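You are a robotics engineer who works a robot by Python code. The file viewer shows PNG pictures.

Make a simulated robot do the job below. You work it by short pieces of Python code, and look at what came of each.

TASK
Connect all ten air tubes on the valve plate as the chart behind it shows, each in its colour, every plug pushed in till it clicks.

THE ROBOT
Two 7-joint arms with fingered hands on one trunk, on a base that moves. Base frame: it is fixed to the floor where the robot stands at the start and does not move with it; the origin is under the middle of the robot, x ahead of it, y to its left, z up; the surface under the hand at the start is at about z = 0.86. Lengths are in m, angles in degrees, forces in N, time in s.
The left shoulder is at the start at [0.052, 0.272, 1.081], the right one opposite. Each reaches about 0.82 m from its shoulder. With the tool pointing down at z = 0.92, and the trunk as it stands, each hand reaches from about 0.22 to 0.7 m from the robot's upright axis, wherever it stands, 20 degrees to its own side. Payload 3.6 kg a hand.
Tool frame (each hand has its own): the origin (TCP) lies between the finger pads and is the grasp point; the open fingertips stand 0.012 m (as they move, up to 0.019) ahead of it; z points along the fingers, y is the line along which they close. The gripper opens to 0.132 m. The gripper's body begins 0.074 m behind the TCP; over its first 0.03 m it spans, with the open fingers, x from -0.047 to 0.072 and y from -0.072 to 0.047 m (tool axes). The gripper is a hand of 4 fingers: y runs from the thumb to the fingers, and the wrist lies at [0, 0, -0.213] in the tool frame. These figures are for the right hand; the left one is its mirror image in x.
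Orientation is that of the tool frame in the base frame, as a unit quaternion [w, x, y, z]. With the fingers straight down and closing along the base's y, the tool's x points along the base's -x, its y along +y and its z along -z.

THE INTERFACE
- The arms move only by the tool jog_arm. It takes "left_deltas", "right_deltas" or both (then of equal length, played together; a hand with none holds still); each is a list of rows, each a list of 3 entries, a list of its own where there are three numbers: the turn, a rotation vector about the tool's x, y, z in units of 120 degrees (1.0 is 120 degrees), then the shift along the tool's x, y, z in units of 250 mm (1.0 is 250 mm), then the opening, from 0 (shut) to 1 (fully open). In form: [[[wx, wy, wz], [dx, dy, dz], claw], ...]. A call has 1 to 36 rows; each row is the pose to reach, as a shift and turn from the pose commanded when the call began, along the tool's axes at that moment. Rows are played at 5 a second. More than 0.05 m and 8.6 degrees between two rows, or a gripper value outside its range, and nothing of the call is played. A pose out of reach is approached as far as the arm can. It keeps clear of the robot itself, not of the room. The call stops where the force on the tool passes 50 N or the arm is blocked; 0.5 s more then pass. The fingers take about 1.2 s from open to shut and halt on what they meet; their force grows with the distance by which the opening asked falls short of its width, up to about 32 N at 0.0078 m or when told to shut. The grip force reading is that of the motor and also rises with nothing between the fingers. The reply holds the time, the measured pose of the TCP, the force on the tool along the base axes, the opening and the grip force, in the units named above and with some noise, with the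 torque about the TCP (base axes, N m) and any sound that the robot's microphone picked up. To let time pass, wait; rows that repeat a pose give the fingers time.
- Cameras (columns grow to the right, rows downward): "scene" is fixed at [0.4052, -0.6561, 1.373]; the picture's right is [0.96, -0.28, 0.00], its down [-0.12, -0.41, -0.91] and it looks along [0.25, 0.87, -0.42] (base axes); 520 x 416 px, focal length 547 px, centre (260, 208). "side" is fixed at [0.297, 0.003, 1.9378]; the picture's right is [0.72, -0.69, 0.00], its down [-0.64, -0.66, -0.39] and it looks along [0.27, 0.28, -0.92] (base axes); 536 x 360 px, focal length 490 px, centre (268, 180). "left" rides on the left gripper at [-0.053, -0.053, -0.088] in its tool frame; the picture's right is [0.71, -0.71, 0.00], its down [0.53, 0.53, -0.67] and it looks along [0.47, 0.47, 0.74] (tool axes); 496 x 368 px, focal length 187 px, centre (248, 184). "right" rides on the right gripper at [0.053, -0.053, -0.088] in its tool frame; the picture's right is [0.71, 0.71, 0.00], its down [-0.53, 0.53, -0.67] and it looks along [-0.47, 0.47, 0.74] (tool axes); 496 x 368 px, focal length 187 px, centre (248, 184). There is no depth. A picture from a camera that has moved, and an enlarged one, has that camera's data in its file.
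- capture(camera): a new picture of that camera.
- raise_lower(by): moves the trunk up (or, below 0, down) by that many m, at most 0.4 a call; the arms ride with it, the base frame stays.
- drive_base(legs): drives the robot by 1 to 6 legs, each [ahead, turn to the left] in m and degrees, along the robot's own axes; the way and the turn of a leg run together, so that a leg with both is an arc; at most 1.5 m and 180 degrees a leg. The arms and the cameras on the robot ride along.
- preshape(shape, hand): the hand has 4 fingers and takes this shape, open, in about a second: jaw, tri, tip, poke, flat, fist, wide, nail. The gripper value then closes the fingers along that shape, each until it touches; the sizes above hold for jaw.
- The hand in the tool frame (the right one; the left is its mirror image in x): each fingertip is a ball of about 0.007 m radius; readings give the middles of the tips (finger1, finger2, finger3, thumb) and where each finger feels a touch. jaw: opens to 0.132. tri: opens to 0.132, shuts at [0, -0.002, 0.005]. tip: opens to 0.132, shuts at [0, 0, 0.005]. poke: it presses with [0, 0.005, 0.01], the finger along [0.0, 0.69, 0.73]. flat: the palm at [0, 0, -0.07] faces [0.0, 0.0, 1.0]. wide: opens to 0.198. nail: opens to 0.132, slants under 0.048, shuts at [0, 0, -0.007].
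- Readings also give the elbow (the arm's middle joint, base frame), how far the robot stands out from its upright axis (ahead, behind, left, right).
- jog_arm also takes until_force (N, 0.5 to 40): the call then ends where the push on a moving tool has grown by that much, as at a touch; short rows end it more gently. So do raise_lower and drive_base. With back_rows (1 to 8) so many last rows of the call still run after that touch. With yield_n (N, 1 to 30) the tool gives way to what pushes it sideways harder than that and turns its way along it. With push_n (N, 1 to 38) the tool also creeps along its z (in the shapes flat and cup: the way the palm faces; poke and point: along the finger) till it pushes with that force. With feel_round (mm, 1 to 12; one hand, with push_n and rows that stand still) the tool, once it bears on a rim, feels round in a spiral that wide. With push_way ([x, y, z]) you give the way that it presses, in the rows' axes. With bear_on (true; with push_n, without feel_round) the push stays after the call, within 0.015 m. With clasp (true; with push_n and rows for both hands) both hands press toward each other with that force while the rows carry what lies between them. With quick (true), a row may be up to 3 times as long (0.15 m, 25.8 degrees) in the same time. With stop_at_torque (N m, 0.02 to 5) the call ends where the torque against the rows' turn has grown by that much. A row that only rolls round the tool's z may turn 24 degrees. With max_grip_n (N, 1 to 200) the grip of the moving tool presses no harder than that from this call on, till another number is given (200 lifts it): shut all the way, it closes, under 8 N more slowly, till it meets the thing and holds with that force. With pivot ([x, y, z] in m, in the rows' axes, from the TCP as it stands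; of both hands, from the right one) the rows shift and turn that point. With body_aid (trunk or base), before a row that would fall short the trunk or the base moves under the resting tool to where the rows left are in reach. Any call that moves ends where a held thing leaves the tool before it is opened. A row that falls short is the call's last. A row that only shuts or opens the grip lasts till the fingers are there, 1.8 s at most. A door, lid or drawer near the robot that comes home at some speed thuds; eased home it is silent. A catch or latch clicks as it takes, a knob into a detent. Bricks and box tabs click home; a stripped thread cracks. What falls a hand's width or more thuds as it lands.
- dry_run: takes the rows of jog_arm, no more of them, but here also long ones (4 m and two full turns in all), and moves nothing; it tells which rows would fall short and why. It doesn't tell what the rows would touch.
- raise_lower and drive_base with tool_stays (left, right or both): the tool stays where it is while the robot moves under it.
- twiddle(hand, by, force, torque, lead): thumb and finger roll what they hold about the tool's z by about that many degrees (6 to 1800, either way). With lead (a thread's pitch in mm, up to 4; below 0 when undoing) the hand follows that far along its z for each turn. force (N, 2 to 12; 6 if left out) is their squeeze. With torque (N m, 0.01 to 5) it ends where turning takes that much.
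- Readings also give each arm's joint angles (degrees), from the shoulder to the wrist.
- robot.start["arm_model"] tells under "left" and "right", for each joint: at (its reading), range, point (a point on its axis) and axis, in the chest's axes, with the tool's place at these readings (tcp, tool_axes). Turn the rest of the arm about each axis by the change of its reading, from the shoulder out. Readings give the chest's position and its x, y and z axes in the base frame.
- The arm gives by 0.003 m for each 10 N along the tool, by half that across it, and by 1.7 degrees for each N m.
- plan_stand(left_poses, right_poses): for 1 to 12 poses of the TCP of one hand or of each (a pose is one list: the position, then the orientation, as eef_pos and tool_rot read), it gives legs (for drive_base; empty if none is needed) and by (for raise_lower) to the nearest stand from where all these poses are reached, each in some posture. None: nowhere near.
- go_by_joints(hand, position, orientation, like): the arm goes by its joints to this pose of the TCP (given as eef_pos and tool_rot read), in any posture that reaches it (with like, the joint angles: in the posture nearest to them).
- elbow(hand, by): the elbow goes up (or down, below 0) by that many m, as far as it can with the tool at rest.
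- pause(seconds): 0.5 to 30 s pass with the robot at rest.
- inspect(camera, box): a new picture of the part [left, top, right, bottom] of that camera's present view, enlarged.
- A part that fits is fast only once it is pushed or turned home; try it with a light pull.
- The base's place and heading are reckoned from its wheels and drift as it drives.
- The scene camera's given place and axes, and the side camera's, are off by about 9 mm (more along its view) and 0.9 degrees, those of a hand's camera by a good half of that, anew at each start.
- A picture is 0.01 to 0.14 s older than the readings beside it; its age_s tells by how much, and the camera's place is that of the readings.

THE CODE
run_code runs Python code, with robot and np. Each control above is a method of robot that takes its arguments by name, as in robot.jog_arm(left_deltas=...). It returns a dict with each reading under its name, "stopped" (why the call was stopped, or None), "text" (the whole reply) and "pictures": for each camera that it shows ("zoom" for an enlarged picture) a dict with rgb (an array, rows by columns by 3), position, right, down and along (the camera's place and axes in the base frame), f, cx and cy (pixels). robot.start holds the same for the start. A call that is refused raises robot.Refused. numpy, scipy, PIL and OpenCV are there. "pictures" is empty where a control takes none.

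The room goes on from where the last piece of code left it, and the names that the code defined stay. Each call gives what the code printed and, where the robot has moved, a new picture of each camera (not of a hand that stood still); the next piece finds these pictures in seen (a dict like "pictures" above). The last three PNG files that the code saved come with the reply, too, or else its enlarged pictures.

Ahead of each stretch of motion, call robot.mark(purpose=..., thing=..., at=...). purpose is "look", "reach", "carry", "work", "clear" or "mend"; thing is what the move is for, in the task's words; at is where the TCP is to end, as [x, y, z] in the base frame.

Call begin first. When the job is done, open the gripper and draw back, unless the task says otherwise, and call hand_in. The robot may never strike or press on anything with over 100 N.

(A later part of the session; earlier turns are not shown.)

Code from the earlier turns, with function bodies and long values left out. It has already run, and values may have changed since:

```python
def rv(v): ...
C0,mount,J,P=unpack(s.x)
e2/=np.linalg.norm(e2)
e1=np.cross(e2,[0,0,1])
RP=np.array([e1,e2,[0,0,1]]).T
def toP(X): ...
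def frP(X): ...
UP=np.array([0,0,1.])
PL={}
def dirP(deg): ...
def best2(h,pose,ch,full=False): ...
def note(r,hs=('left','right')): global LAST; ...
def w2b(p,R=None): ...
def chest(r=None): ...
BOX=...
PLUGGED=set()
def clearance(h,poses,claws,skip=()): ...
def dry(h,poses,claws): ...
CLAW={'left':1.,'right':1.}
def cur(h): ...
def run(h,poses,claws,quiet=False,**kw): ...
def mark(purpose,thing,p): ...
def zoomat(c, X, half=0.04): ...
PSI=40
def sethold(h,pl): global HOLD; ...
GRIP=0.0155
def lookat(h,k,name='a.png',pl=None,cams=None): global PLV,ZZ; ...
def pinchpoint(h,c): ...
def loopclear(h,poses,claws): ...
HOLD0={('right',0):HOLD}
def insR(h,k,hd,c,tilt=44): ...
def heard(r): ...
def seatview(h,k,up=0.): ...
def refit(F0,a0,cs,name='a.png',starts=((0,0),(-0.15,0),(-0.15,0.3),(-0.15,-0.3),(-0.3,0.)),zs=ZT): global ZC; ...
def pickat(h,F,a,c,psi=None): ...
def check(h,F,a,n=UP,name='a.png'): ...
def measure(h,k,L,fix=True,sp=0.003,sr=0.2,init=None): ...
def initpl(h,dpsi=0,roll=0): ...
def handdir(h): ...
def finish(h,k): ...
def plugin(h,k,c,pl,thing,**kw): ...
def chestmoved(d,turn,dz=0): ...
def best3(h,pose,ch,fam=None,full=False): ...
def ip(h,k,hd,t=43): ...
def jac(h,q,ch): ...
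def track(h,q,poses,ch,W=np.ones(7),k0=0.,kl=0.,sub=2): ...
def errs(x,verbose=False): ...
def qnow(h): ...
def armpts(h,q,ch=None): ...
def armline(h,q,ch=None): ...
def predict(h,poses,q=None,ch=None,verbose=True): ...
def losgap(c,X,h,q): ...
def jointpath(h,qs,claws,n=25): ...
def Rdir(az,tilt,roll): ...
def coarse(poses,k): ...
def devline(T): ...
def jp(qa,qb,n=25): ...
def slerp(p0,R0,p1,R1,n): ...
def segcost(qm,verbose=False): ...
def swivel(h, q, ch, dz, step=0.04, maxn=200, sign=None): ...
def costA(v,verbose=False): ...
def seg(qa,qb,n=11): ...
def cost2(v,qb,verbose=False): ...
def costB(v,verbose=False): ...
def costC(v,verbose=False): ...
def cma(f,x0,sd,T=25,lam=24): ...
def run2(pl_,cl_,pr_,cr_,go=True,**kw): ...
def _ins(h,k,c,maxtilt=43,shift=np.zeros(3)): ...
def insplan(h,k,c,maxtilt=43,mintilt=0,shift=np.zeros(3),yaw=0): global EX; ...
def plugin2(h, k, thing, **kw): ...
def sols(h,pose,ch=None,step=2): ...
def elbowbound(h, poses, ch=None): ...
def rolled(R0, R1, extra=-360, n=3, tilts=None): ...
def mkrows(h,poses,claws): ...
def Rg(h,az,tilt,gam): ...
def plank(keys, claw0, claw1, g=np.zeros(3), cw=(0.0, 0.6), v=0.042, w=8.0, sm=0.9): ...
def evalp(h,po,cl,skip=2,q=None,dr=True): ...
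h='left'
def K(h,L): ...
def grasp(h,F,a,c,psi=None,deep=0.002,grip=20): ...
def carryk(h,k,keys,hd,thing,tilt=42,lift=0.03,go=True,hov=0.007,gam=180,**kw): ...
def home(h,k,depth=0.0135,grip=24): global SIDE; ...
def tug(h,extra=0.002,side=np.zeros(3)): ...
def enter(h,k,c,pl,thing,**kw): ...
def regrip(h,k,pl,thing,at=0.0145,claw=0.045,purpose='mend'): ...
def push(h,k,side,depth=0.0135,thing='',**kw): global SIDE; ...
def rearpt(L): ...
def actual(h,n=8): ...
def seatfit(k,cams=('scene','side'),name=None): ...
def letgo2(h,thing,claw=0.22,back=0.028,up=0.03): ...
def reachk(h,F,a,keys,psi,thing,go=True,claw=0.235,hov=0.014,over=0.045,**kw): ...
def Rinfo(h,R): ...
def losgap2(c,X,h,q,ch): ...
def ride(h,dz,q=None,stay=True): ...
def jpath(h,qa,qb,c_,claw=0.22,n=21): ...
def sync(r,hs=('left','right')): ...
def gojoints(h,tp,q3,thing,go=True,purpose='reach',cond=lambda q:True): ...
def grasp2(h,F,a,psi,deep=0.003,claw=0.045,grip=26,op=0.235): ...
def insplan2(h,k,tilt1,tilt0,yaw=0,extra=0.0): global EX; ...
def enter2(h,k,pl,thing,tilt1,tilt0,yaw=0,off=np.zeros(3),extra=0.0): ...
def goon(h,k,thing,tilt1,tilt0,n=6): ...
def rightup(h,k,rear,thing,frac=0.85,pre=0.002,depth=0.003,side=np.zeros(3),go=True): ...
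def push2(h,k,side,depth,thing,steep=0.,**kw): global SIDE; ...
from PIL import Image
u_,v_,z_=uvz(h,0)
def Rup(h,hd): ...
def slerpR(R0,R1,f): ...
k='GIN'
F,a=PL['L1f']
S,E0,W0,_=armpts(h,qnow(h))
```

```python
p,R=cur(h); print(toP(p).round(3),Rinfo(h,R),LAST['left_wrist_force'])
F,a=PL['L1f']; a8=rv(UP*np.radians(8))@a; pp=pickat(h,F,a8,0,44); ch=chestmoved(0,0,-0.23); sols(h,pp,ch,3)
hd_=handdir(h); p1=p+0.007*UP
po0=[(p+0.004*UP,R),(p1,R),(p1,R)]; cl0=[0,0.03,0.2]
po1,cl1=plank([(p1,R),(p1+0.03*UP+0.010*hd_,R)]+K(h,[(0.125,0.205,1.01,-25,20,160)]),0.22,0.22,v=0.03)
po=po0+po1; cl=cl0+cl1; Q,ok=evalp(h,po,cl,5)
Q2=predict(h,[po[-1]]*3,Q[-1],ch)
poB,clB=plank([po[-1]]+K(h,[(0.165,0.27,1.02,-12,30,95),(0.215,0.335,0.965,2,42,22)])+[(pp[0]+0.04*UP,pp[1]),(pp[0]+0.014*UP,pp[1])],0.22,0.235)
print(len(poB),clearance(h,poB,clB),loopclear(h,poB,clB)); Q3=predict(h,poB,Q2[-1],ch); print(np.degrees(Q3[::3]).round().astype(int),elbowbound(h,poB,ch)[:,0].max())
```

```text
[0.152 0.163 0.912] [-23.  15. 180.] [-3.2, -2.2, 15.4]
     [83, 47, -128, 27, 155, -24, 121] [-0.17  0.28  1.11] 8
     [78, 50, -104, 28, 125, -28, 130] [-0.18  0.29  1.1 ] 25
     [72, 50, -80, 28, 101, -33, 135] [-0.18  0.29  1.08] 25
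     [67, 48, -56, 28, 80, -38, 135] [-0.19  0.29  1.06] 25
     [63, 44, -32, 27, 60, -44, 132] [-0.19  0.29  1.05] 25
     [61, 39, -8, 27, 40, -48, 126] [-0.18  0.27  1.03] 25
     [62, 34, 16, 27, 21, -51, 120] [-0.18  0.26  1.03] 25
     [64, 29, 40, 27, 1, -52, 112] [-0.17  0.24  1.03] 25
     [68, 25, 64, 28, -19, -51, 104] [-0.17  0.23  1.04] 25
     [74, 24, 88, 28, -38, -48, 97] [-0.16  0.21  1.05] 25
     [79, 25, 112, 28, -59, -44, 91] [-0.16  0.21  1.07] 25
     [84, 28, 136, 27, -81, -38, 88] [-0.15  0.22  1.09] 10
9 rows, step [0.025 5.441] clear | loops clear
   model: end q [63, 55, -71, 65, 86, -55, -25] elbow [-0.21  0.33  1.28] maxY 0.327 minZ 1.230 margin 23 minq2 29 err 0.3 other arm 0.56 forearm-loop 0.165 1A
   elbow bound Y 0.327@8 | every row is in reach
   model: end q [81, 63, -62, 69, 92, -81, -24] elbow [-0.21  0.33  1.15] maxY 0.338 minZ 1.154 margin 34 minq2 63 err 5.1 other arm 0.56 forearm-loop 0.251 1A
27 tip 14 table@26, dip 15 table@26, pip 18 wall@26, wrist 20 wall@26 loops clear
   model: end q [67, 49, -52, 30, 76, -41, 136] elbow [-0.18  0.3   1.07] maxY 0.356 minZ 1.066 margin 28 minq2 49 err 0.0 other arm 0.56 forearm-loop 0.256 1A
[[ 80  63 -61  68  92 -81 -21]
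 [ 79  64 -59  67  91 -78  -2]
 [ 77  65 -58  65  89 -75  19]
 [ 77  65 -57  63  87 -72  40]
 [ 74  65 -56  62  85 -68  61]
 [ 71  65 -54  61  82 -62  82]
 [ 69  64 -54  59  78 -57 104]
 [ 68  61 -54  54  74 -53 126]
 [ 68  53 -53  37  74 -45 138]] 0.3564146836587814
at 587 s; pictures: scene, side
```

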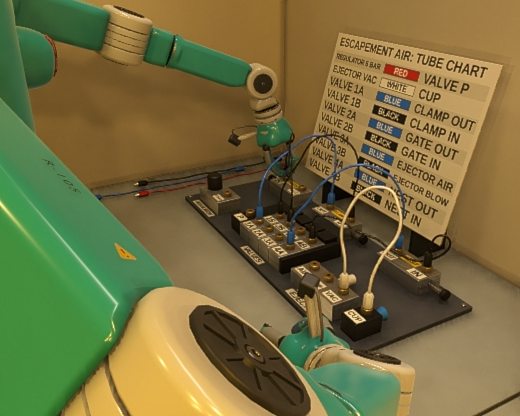

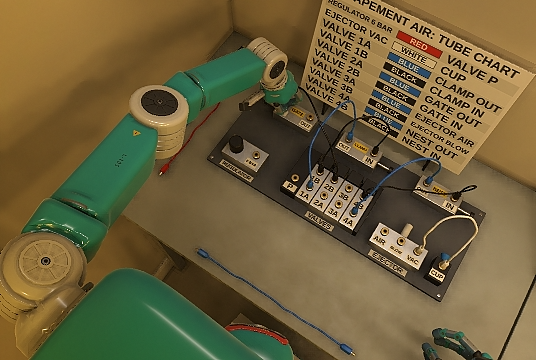

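```python
po1,cl1=plank([(p1,R),(p1+0.03*UP+0.008*hd_,R)]+K(h,[(0.14,0.2,1.01,-23,15,165)]),0.22,0.22,v=0.03)
po=po0+po1; cl=cl0+cl1; Q,ok=evalp(h,po,cl,5)
Q2=predict(h,[po[-1]]*6,Q[-1],ch)
KB=[(0.195,0.265,1.02,-10,20,95),(0.228,0.33,0.96,3,36,22)]
poB,clB=plank([po[-1]]+K(h,KB)+[(pp[0]+0.04*UP,pp[1]),(pp[0]+0.014*UP,pp[1])],0.22,0.235)
print(len(poB),clearance(h,poB,clB),loopclear(h,poB,clB)); Q3=predict(h,poB,Q2[-1],ch); print(np.degrees(Q3[::3]).round().astype(int),elbowbound(h,poB,ch)[:,0].round(3))
if ok:
    mark('clear','black tube at GATE IN',po[-1][0]); r=run(h,po,cl); seatfit('GIN',name='a.png')
```

```text
9 rows, step [0.023 4.443] clear | loops clear
   model: end q [67, 48, -73, 53, 89, -61, -33] elbow [-0.18  0.29  1.28] maxY 0.291 minZ 1.230 margin 23 minq2 29 err 0.2 other arm 0.56 forearm-loop 0.165 1A
   elbow bound Y 0.291@8 | every row is in reach
   model: end q [85, 56, -66, 56, 92, -86, -31] elbow [-0.18  0.3   1.16] maxY 0.307 minZ 1.162 margin 29 minq2 56 err 6.3 other arm 0.56 forearm-loop 0.241 1A
28 tip 14 table@27, dip 15 table@27, pip 18 wall@27, wrist 20 wall@27 loops clear
   model: end q [67, 49, -56, 30, 78, -40, 136] elbow [-0.18  0.3   1.07] maxY 0.309 minZ 1.069 margin 23 minq2 47 err 0.0 other arm 0.56 forearm-loop 0.245 1A
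[[ 85  56 -66  55  92 -85 -29]
 [ 86  55 -65  50  91 -84 -11]
 [ 87  53 -65  42  91 -83   6]
 [ 88  49 -66  32  90 -82  22]
 [ 88  48 -64  26  89 -78  40]
 [ 83  52 -61  33  87 -72  64]
 [ 79  54 -60  37  85 -65  88]
 [ 76  55 -60  39  81 -59 112]
 [ 71  53 -58  36  79 -49 131]
 [ 67  49 -56  30  78 -40 136]] [0.296 0.295 0.293 0.29  0.287 0.284 0.279 0.273 0.266 0.256 0.245 0.24
 0.248 0.26  0.27  0.279 0.287 0.293 0.298 0.302 0.304 0.306 0.307 0.309
 0.309 0.306 0.301 0.298]
t 589.4 stop None | F [-0.5  0.3 -0.7] w 0.029 grip 0.0 | q [69.2, 49.7, -77.9, 54.9, 92.3, -59.6, -31.7] elbow [-0.18  0.29  1.3 ]
   > left joints allow a turn about the tool's z of: [140.0, -200.0]
   cmd-aim mm [ 0.1 -0.   0.1] read-cmd [ 1.1 -1.1  1.1]
GIN height mm 1.02 lean deg [1.4 0. ] off [0.53 0.24] score 0.48
at 590 s; pictures: scene, left, side, a.png
```

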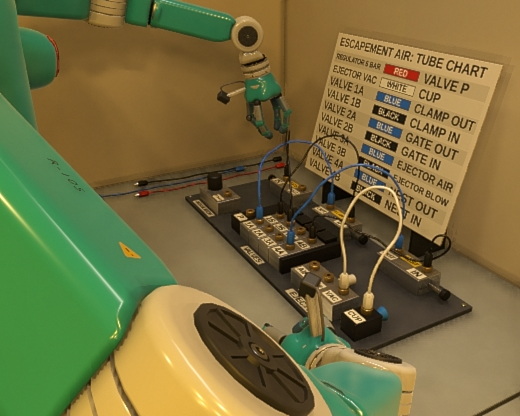

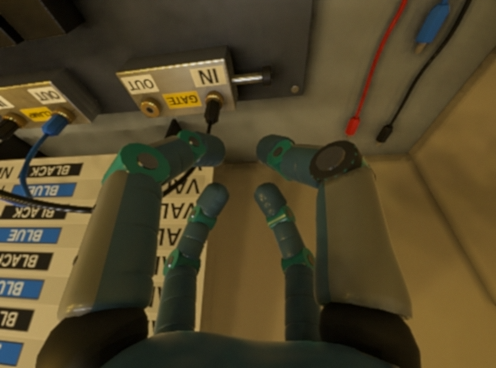

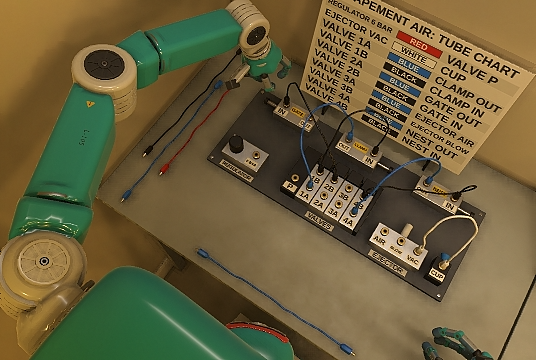

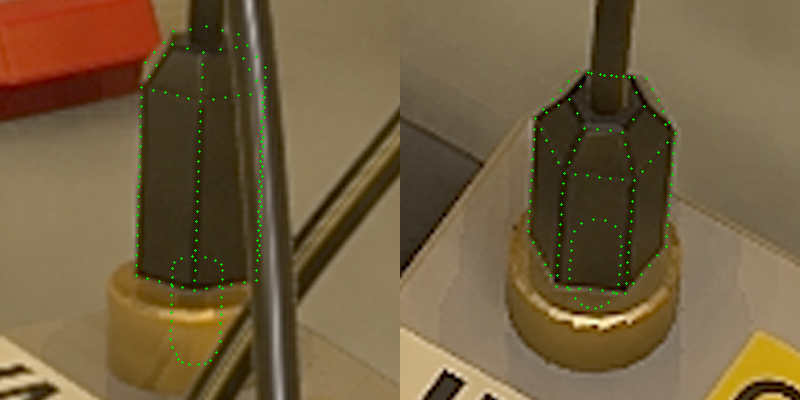

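```python
q_=qnow('right')
for dz in (-0.05,-0.1,-0.15,-0.2,-0.23):
    q_=predict('right',[cur('right')]*4,q_,chestmoved(0,0,dz))[-1]
print(toP(armpts('right',qnow('right'))[1]))
Fn,an,nn=refit(*PL['L1f'],('scene','left'))
```

```text
model: end q [26, 70, -60, 103, 145, -38, 33] elbow [-0.41 -0.7   1.18] maxY -0.697 minZ 1.179 margin 16 minq2 70 err 0.0 other arm 0.56 forearm-loop 0.273 white
   model: end q [25, 75, -54, 110, 141, -38, 43] elbow [-0.42 -0.71  1.15] maxY -0.707 minZ 1.152 margin 21 minq2 75 err 0.0 other arm 0.56 forearm-loop 0.273 white
   model: end q [24, 79, -46, 116, 139, -40, 51] elbow [-0.42 -0.71  1.12] maxY -0.714 minZ 1.123 margin 23 minq2 79 err 0.0 other arm 0.56 forearm-loop 0.273 white
   model: end q [23, 82, -38, 120, 138, -43, 59] elbow [-0.43 -0.72  1.09] maxY -0.719 minZ 1.092 margin 24 minq2 82 err 0.0 other arm 0.56 forearm-loop 0.273 white
   model: end q [22, 83, -32, 121, 138, -45, 65] elbow [-0.44 -0.72  1.07] maxY -0.720 minZ 1.069 margin 23 minq2 83 err 0.0 other arm 0.56 forearm-loop 0.273 white
[-0.39487722 -0.68403588  1.20648766]
front [0.2596 0.3669 0.8662] yaw -1.1 pitch -0.0 roll 0.0 score 0.398
at 590 s; pictures: a.png
```

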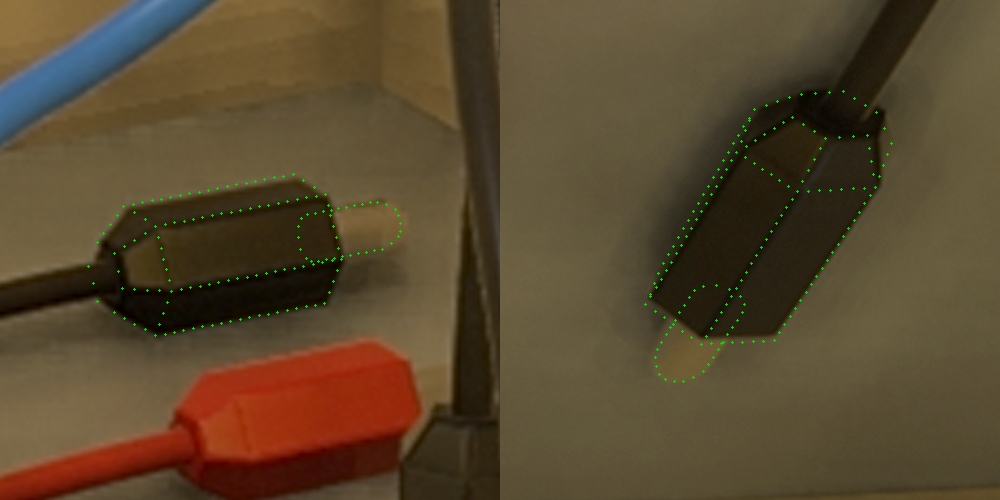

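```python
PL['L1f']=(Fn,an); F,a=Fn,an; a8=rv(UP*np.radians(7))@a; pp=pickat(h,F,a8,0,44)
mark('reach','last black tube',pp[0]); c0_=chest()
r=robot.raise_lower(by=-0.23,tool_stays='both'); sync(r); print(r['text'][:300]); print(toP(cur(h)[0]).round(4),Rinfo(h,cur(h)[1]),toP(armpts(h,qnow(h))[0]).round(3))
poB,clB=plank([cur(h)]+K(h,KB)+[(pp[0]+0.04*UP,pp[1]),(pp[0]+0.014*UP,pp[1])],0.22,0.235); Q,ok=evalp(h,poB,clB,0)
print(dry(h,poB+[(pp[0]-0.005*UP,pp[1])],clB+[0.235]))
```

```text
t 593.9 stop None | F [ 0.3 -0.7  0. ] w 0.0293 grip 0.1 | q [91.7, 61.2, -74.2, 62.4, 98.4, -82.2, -28.6] elbow [-0.18  0.31  1.18]
t 593.9 stop None | F [ 0.1  0.7 -0.7] w 0.0293 grip 0.0 | q [43.8, 94.4, -58.3, 124.9, 156.2, -36.7, 47.3] elbow [-0.42 -0.72  1.13]
time_s: 593.9
left_eef_pos: [0.7426, 0.4711, 1.0111]
left_tool_rot: [0.076, 0.901, 0.415, 0.105]
left_wrist_force: [0.4, -0.6, 0.0]
left_torque: [0.03, -0.04, 0.02]
left_width: 0.0293
left_gripper_force: 0.1
left_shape: jaw
left_fingertips: [[-0.0215, -0.0001, 0.0049], [-0.0005, 0.0216, 0.0044], [0.
[0.1404 0.1993 1.0106] [-23.  15. 165.] [-0.439  0.141  1.119]
28 rows, step [0.017 7.596] tip 14 table@27, dip 15 table@27, pip 18 wall@27, wrist 20 wall@27 | loops clear
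   model: end q [72, 58, -73, 41, 86, -35, 146] elbow [-0.19  0.32  1.09] maxY 0.330 minZ 1.087 margin 26 minq2 55 err 0.0 other arm 0.56 forearm-loop 0.245 1A
   elbow bound Y 0.330@24 | every row is in reach
every row is in reach
at 594 s; pictures: scene, side
```

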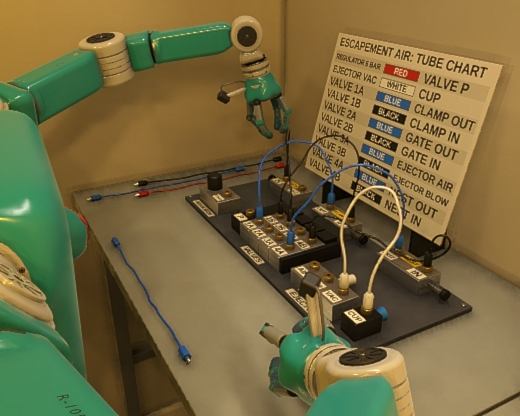

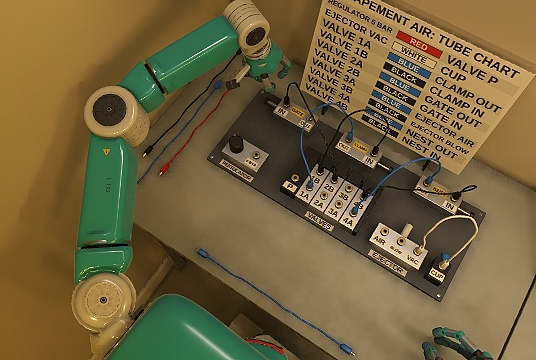

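```python
pp=pickat(h,F,a8,0,46); KB=[(0.20,0.265,1.02,-10,20,95),(0.233,0.33,0.96,3,35,22)]
poB,clB=plank([cur(h)]+K(h,KB)+[(pp[0]+0.04*UP,pp[1]),(pp[0]+0.014*UP,pp[1])],0.22,0.235,w=9); Q,ok=evalp(h,poB,clB,0)
if ok:
    mark('reach','last black tube',pp[0]); r=run(h,poB,clB); pa,Ra=actual(h); print('actual-cmd',((pa-cur(h)[0])@RP*1000).round(1)); F2,a2=check(h,F,a)
```

```text
25 rows, step [0.018 8.592] tip 14 table@24, dip 16 table@24, pip 17 wall@24, wrist 19 wall@24 | loops clear
   model: end q [73, 56, -73, 38, 90, -38, 142] elbow [-0.18  0.32  1.09] maxY 0.320 minZ 1.088 margin 29 minq2 53 err 0.0 other arm 0.56 forearm-loop 0.245 1A
   elbow bound Y 0.320@21 | every row is in reach
t 599.3 stop None | F [ 1.2 -1.2 -0.4] w 0.0297 grip 0.1 | q [75.1, 57.4, -78.3, 39.1, 92.8, -36.8, 143.3] elbow [-0.18  0.32  1.1 ]
   > left joints allow a turn about the tool's z of: [310.0, -30.0]
   cmd-aim mm [ 0.3 -0.2 -0.1] read-cmd [-1.6  1.   0.3]
actual-cmd [-0.3 -0.4  0.4]
   moved mm [-0.8 -0.4  0. ] deg -1.5 score 0.359
at 599 s; pictures: scene, left, side, a.png
```

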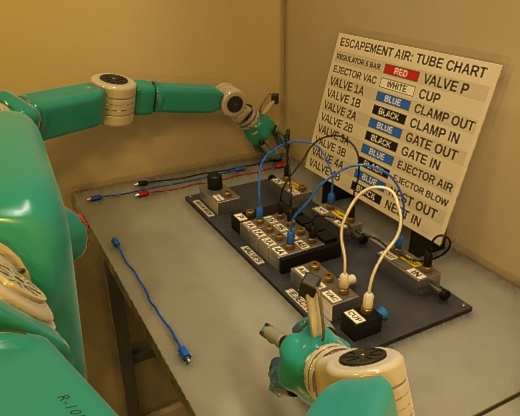

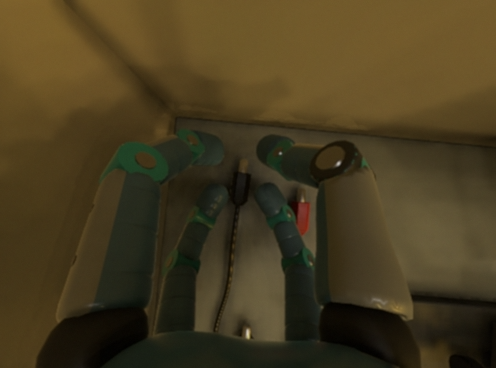

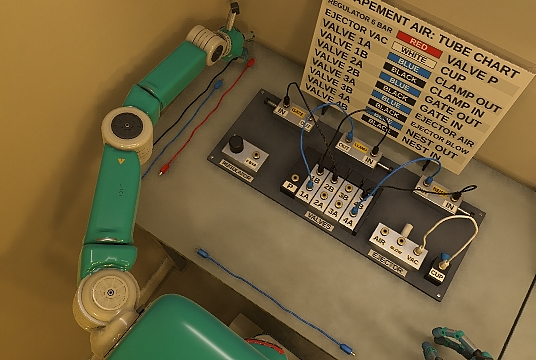

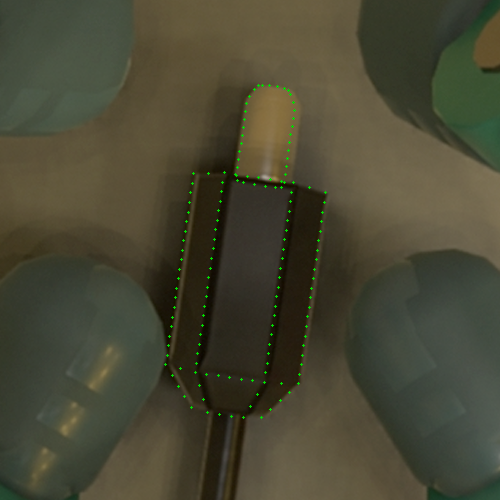

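```python
F,a=F2,a2; a8=rv(UP*np.radians(7))@a; F8=F-GRIP*a+GRIP*a8
pp=pickat(h,F8,a8,0,46); print(clearance(h,[pp],[0.235]),((pp[0]-cur(h)[0])@RP*1000).round(1))
r=grasp2(h,F8,a8,46,deep=0.003,claw=0.045,grip=26)
```

```text
tip -0 table@0, dip 2 table@0, mid 8 table@0, wrist 14 wall@0, pip 14 table@0 [ -1.1   1.9 -13.9]
t 611.4 stop None | F [-0.8  0.5  3. ] w 0.0191 grip 26.1 | q [72.8, 55.8, -76.1, 36.4, 94.9, -35.4, 138.3] elbow [-0.18  0.32  1.08]
   > left_touch: [-, [0.0039, 0.0111, 0.0084], [0.012, 0.0031, 0.0079], -]
   > left joints allow a turn about the tool's z of: [310.0, -30.0]
   cmd-aim mm [-0.3  0.2  0.3] read-cmd [ 0.9 -0.   1. ]
   tips [[-0.0006, 0.0002, -0.0027], [-0.0002, 0.0121, 0.0029], [0.0132, -0.0003, 0.0029], [0.0006, -0.0066, 0.0003]]
at 613 s; pictures: scene, left, side, a.png
```

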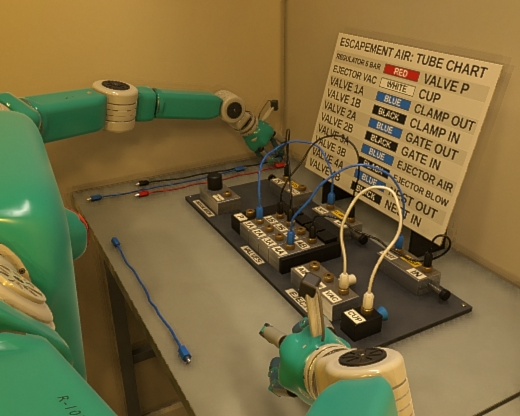

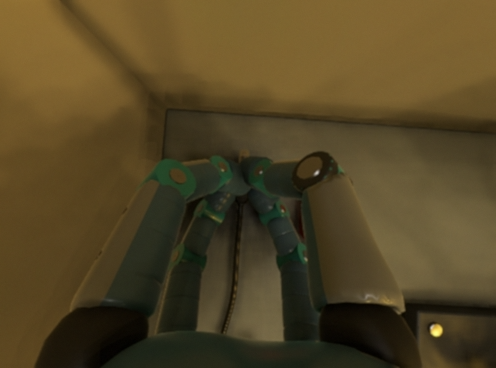

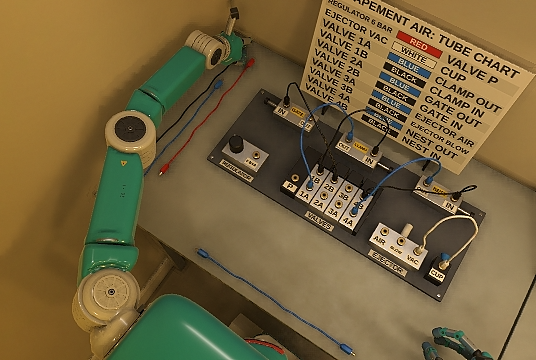

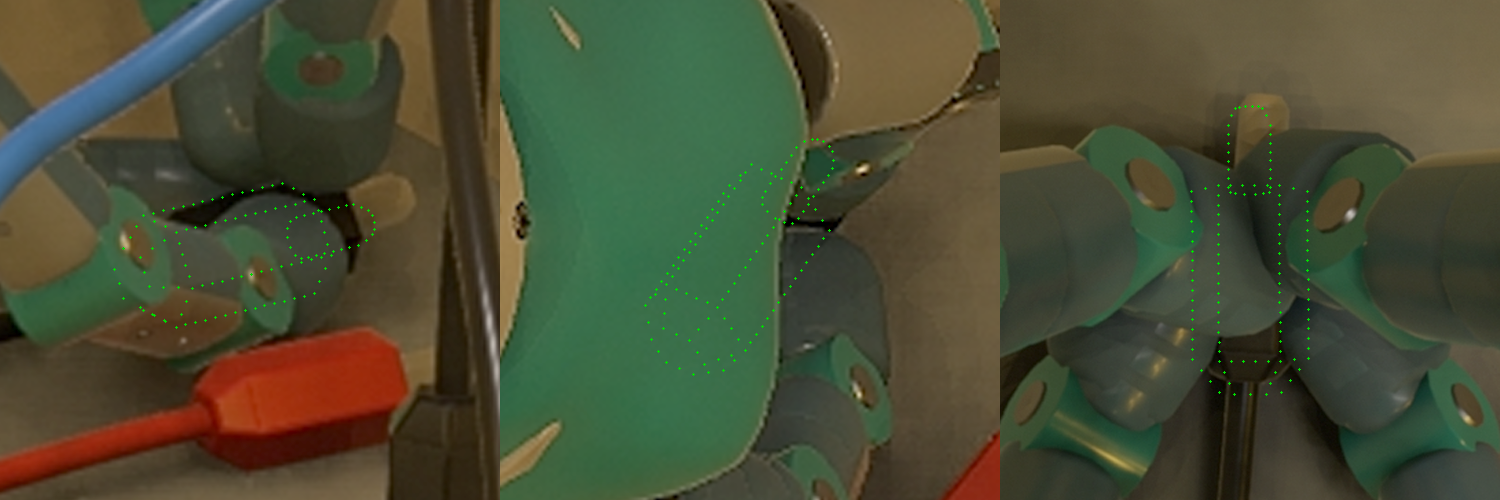

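```python
HOLD=HOLD0[(h,0)]; lookat(h,'BLOW',cams=('scene',h))
```

```text
at 615 s; pictures: a.png
```

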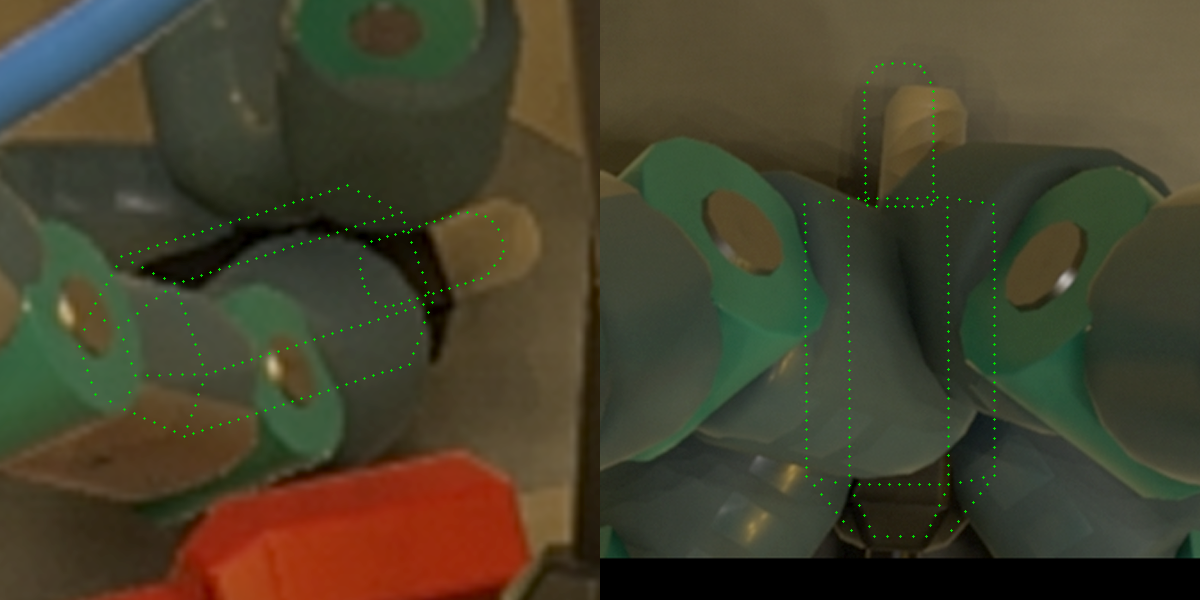

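```python
p,R=cur(h); S=armpts(h,qnow(h))[0]; chH=(c0_[0],c0_[1]); SH=armpts(h,qnow(h),chH)[0]; print(toP(S).round(3),toP(SH).round(3),toP(p).round(3))
W=p-0.213*R[:,2]; print(np.linalg.norm(W-S),np.linalg.norm(W+(SH[2]-S[2])*UP-SH))
for hd in (140,155,170,185):
    R1=insR(h,'BLOW',dirP(hd),0,44); gp_,_=pinchpoint(h,0); pp=(P['BLOW']+0.012*UP-R1@gp_,R1)
    print(hd,clearance(h,[pp],[0],skip=('BLOW',)),'|',loopclear(h,[pp],[0]),'|',best2(h,w2b(*pp),chH,True))
print(BOX)
```

```text
[-0.441  0.144  1.111] [-0.451  0.145  1.344] [0.251 0.368 0.877]
0.58942563835211 0.5987786077147382
140 dip 1 AIR@0, tip 1 BLOW@0, mid 3 AIR@0, pip 10 block@0 | loops clear | (36, array([ 65,  14, -94,  76,  21, -41,  30]), array([-0.18,  0.12,  1.2 ]))
155 tip 1 BLOW@0, dip 5 block@0, mid 8 block@0, pip 11 block@0 | white loop 16 pip@0 | (31, array([ 66,   8, -94,  74,  19, -55,  43]), array([-0.18,  0.09,  1.2 ]))
170 tip 1 BLOW@0, dip 5 block@0, mid 9 block@0, pip 17 block@0 | white loop 8 pip@0 | (23, array([ 66,   1, -94,  67,  21, -66,  54]), array([-0.2 ,  0.06,  1.19]))
185 tip 1 BLOW@0, dip 5 block@0, mid 8 VAC@0, pip 18 VAC@0 | white loop 0 pip@0 | (15, array([ 68,  -8, -94,  55,  26, -73,  62]), array([-0.21,  0.01,  1.2 ]))
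[(-0.058, 0.18, -0.366, 0.252, 0.87), (-0.031, 0.02, 0.127, 0.22, 0.9), (-0.022, 0.01, 0.182, 0.214, 0.931), (-0.033, 0.1, -0.142, 0.058, 0.9), (0.06, 0.1, -0.132, 0.02, 0.904), (-0.031, 0.018, -0.291, -0.171, 0.9), (0.018, 0.048, -0.24, -0.222, 0.895), (-0.031, 0.035, -0.347, -0.31, 0.9), (0.122, 0.17, 0.076, 0.18, 0.9), (0.135, 0.16, 0.18, 0.22, 0.895), (0.122, 0.17, -0.099, 0.006, 0.9), (0.135, 0.16, -0.14, -0.099, 0.895), (0.122, 0.17, -0.303, -0.198, 0.9), (0.135, 0.16, -0.345, -0.303, 0.895)]
at 615 s; pictures: none, as the robot has not moved
```

```python
k='BLOW'; mark('carry','black tube to EJECTOR BLOW',p+0.23*UP)
r=robot.raise_lower(by=0.23,tool_stays='right'); sync(r); print(r['stopped'],toP(cur(h)[0]).round(4),Rinfo(h,cur(h)[1]),toP(armpts(h,qnow(h))[0]).round(3),r['left_fingertips'])
KC=[(0.19,0.30,1.19,10,24,40),(0.05,0.235,1.17,90,8,165),(-0.075,0.135,1.09,120,14,235),(-0.15,0.0,1.0,0,0,155),(-0.13,-0.14,0.97,-22,22,165),(-0.04,-0.215,0.955,-25,38,178)]
def carry2(h,k,keys,hd,tilt=42,hov=0.007,gam=180,**kw):
    p,R=cur(h); t0=p+R@HOLD[0]; R1=Rg(h,hd-180,tilt,gam)
    return plank([(t0,R)]+K(h,keys)+[(P[k]+(hov+0.025)*UP,R1),(P[k]+hov*UP,R1)],CLAW[h],CLAW[h],g=HOLD[0],**kw)
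po,cl=carry2(h,k,KC,155); Q,ok=evalp(h,po,cl); print(np.degrees(Q[::3]).round().astype(int)); lookat(h,k,cams=(h,))
```

```text
t 619.0 stop None | F [-0.1 -0.6  0.1] w 0.0192 grip 26.2 | q [63.6, 44.4, -30.0, 26.4, 60.3, -46.5, 128.1] elbow [-0.18  0.28  1.27]
   > left_touch: [-, [0.0038, 0.0114, 0.0074], [0.0128, 0.0027, 0.009], -]
t 619.0 stop None | F [ 0.5 -0.7  0.5] w 0.0293 grip 0.1 | q [27.1, 65.9, -66.6, 95.6, 150.1, -37.5, 23.6] elbow [-0.39 -0.68  1.2 ]
   > left_touch: [-, [0.0038, 0.0114, 0.0074], [0.0128, 0.0027, 0.009], -]
None [0.2514 0.3679 1.1067] [  4.  44. 360.] [-0.451  0.146  1.336] [[-0.0006, 0.0002, -0.0027], [-0.0002, 0.0121, 0.0029], [0.0132, -0.0003, 0.0029], [0.0006, -0.0066, 0.0003]]
40 rows, step [0.033 7.037] tip 18 BLOW@37, dip 19 VAC@37 | white loop 7 pip@39
   model: end q [74, 9, -99, 77, 28, -54, 47] elbow [-0.16  0.09  1.23] maxY 0.347 minZ 1.232 margin 6 minq2 9 err 0.1 other arm 0.21 forearm-loop 0.137 white
   elbow bound Y 0.349@16 | every row is in reach
[[  63   46  -31   31   60  -50  129]
 [  64   52  -33   47   59  -69  124]
 [  69   55  -37   55   62  -86  114]
 [  68   57  -40   65   67  -97  103]
 [  69   59  -45   74   74 -106   94]
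 [  68   61  -51   87   81 -108   89]
 [  68   61  -58   99   85 -106   85]
 [  69   58  -66  109   86 -100   80]
 [  69   53  -73  116   81  -90   75]
 [  69   46  -79  119   72  -82   69]
 [  73   34  -86  117   59  -79   66]
 [  76   24  -92  109   47  -74   59]
 [  77   16  -96   94   35  -64   50]
 [  74    9  -99   77   28  -54   47]]
at 622 s; pictures: scene, left, side, a.png
```

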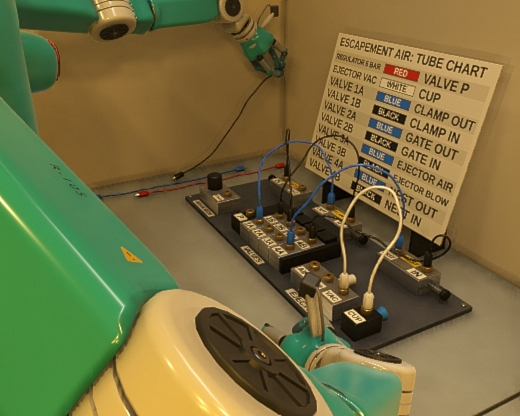

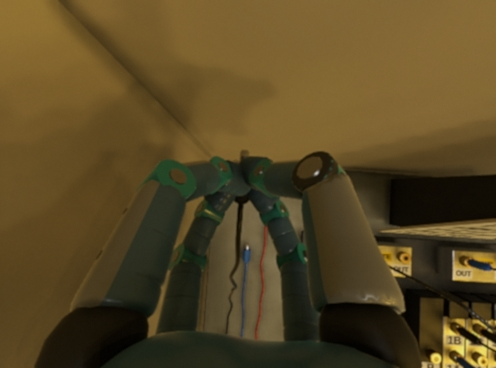

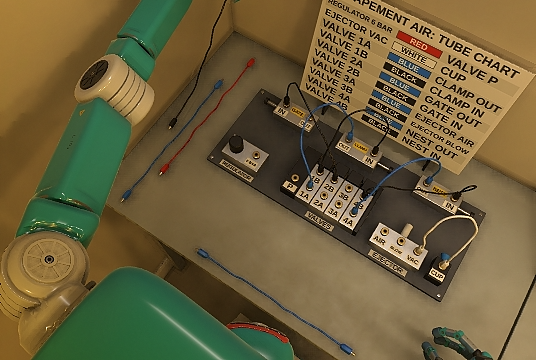

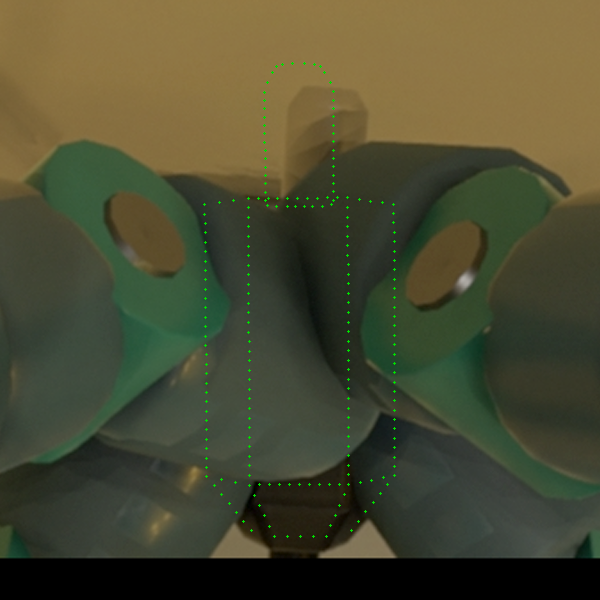

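```python
KC=[(0.19,0.295,1.13,10,24,40),(0.06,0.205,1.12,90,4,165),(-0.06,0.10,1.07,120,9,235),(-0.15,-0.02,1.0,0,0,155),(-0.135,-0.14,0.97,-22,22,165),(-0.045,-0.21,0.955,-27,38,178)]
po,cl=carry2(h,k,KC,152,v=0.045,w=8.3); Q,ok=evalp(h,po,cl); print(np.degrees(Q[::3]).round().astype(int)); print(elbowbound(h,po)[:,0].round(3))
```

```text
37 rows, step [0.035 7.393] tip 18 BLOW@34, dip 20 AIR@34 | white loop 9 pip@36
   model: end q [74, 10, -99, 78, 28, -52, 45] elbow [-0.16  0.09  1.23] maxY 0.333 minZ 1.233 margin 12 minq2 10 err 0.1 other arm 0.21 forearm-loop 0.138 white
   elbow bound Y 0.339@9 | every row is in reach
[[  62   46  -31   31   60  -50  129]
 [  61   51  -35   49   59  -68  124]
 [  63   54  -39   59   63  -83  114]
 [  63   56  -42   68   69  -94  102]
 [  65   56  -48   76   76 -102   93]
 [  64   57  -54   91   81 -102   88]
 [  66   55  -61  103   83 -100   83]
 [  67   51  -69  112   80  -92   78]
 [  68   44  -76  117   74  -85   71]
 [  72   34  -84  116   61  -80   67]
 [  76   24  -91  111   47  -75   60]
 [  77   17  -96   95   35  -64   50]
 [  74   10  -99   78   28  -52   45]]
[0.302 0.316 0.324 0.328 0.33  0.332 0.334 0.337 0.338 0.339 0.338 0.336
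 0.335 0.336 0.336 0.336 0.333 0.329 0.324 0.318 0.312 0.305 0.296 0.286
 0.273 0.256 0.238 0.221 0.204 0.189 0.176 0.165 0.154 0.143 0.129 0.118
 0.114]
at 624 s; pictures: scene, side
```

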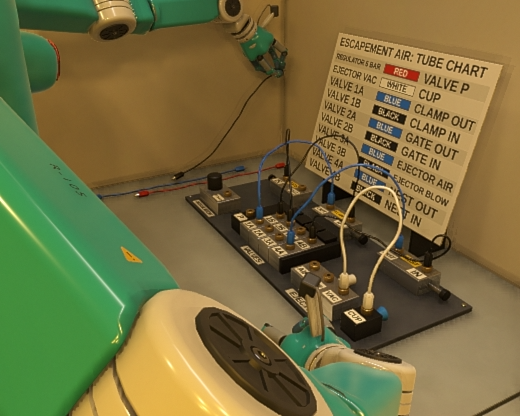

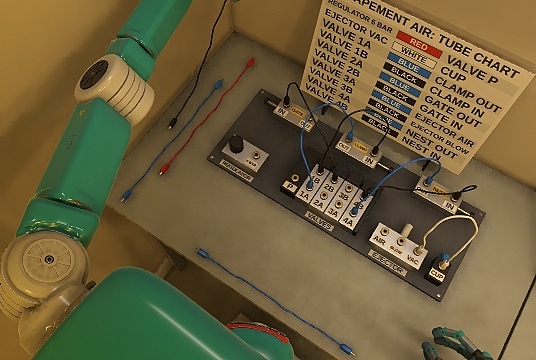

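```python
po,cl=carry2(h,k,KC,152,v=0.046,w=8.55); Q,ok=evalp(h,po,cl)
if ok and len(po)<=36:
    mark('carry','black tube to EJECTOR BLOW',po[-1][0]); r=run(h,po,cl); print('   tips',r[h+'_fingertips']); pa,Ra=actual(h); print('actual-cmd',((pa-cur(h)[0])@RP*1000).round(1)); lookat(h,k)
```

```text
36 rows, step [0.036 7.612] tip 18 BLOW@33, dip 20 AIR@33 | white loop 9 pip@35
   model: end q [74, 10, -99, 78, 28, -52, 45] elbow [-0.16  0.09  1.23] maxY 0.333 minZ 1.233 margin 12 minq2 10 err 0.1 other arm 0.21 forearm-loop 0.138 white
   elbow bound Y 0.339@8 | every row is in reach
t 633.4 stop None | F [ 0.3  0.9 -0.5] w 0.0192 grip 26.1 | q [65.4, 10.4, -88.1, 76.8, 23.5, -55.9, 33.6] elbow [-0.18  0.11  1.2 ]
   > left_touch: [-, [0.004, 0.0108, 0.0076], [0.0116, 0.0028, 0.0086], -]
   > left joints allow a turn about the tool's z of: [120.0, -140.0]
   cmd-aim mm [-0.1 -0.1 -0.2] read-cmd [ 2.2 -1.1  0.4]
   tips [[-0.0006, 0.0002, -0.0027], [-0.0002, 0.0121, 0.0029], [0.0127, 0.0003, 0.003], [0.0006, -0.0066, 0.0003]]
actual-cmd [ 1.4 -1.2 -1. ]
at 636 s; pictures: scene, left, side, a.png
```

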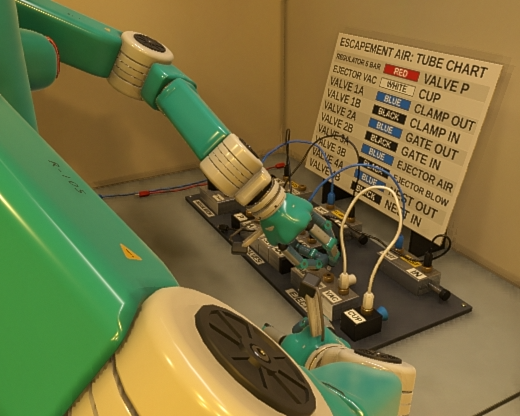

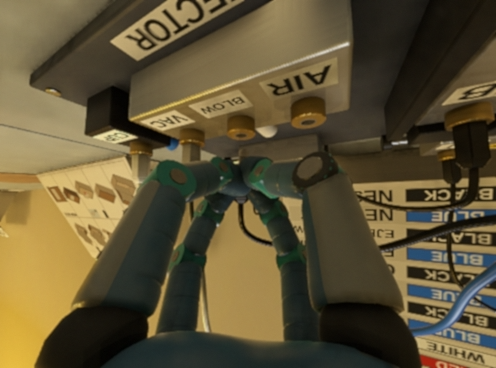

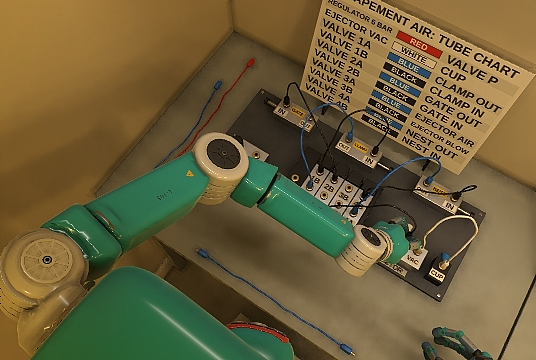

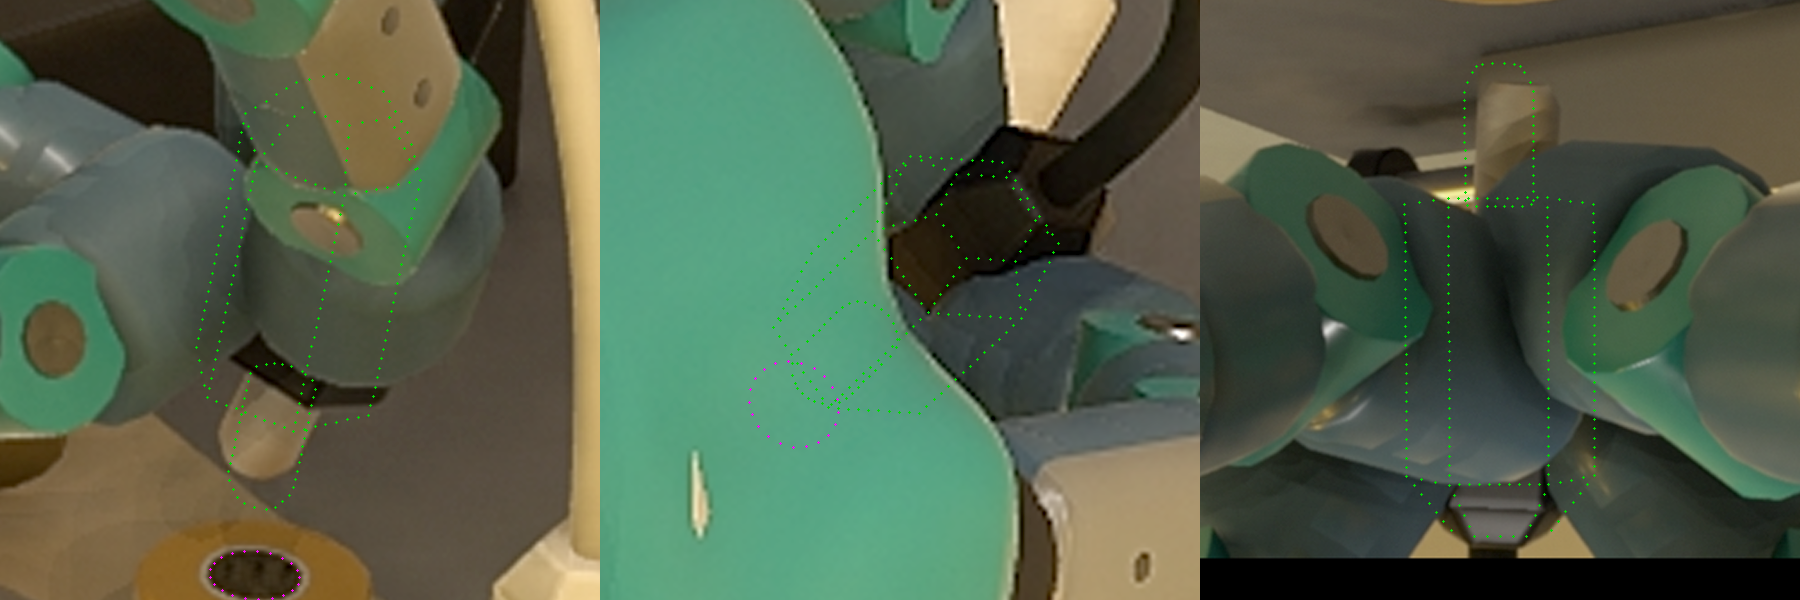

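```python
pl=measure(h,k,[('pinsil',(258,478)),('pinsil',(220,432)),('pinsil',(313,432)),('front',(231,355)),('front',(305,404)),('front',(382,402)),('rearc',(1055,187)),('sil',(1003,126)),('sil',(1085,255)),('pinsil',(1477,130)),('pinsil',(1558,115)),('pinsil',(1515,83)),('sil',(1435,520)),('sil',(1562,520))],init=initpl(h,10,0))
sethold(h,pl); print('psi',np.degrees(np.arctan2(HOLD[1]@u_,HOLD[1]@z_)), 'side',np.degrees(np.arcsin(HOLD[1]@v_)))
X=frP((-0.02,-0.05,0.93))
zs=[zoomat(c,X,0.16) for c in ('scene','side')]
ims=[(255*(np.array(Image.fromarray(z['rgb']).resize((900,int(900*z['rgb'].shape[0]/z['rgb'].shape[1])),Image.LANCZOS))/255.)**0.7).astype(np.uint8) for z in zs]
for im,nm in zip(ims,'bc'): Image.fromarray(im).save(nm+'.png')
```

```text
ports ['AIR', 'BLOW'] shift [ 0.9 -0.3  0.3] [ 0.7 -0.5 -0.2] res px 0.4
res [ 0.3  0.8  0.5 -0.4  0.2  0.   0.2 -0.   0.1 -0.1 -0.3  0.  -0.3  0.5
  0.4  0.2  0.   0.1] tip sd mm [0.4 0.3 0.2]
tip - port mm [0.7 1.5 8.8] axis [-0.225  0.19  -0.956]
psi 58.74769836028887 side 3.5270396457521582
at 641 s; pictures: a.png, b.png, c.png
```

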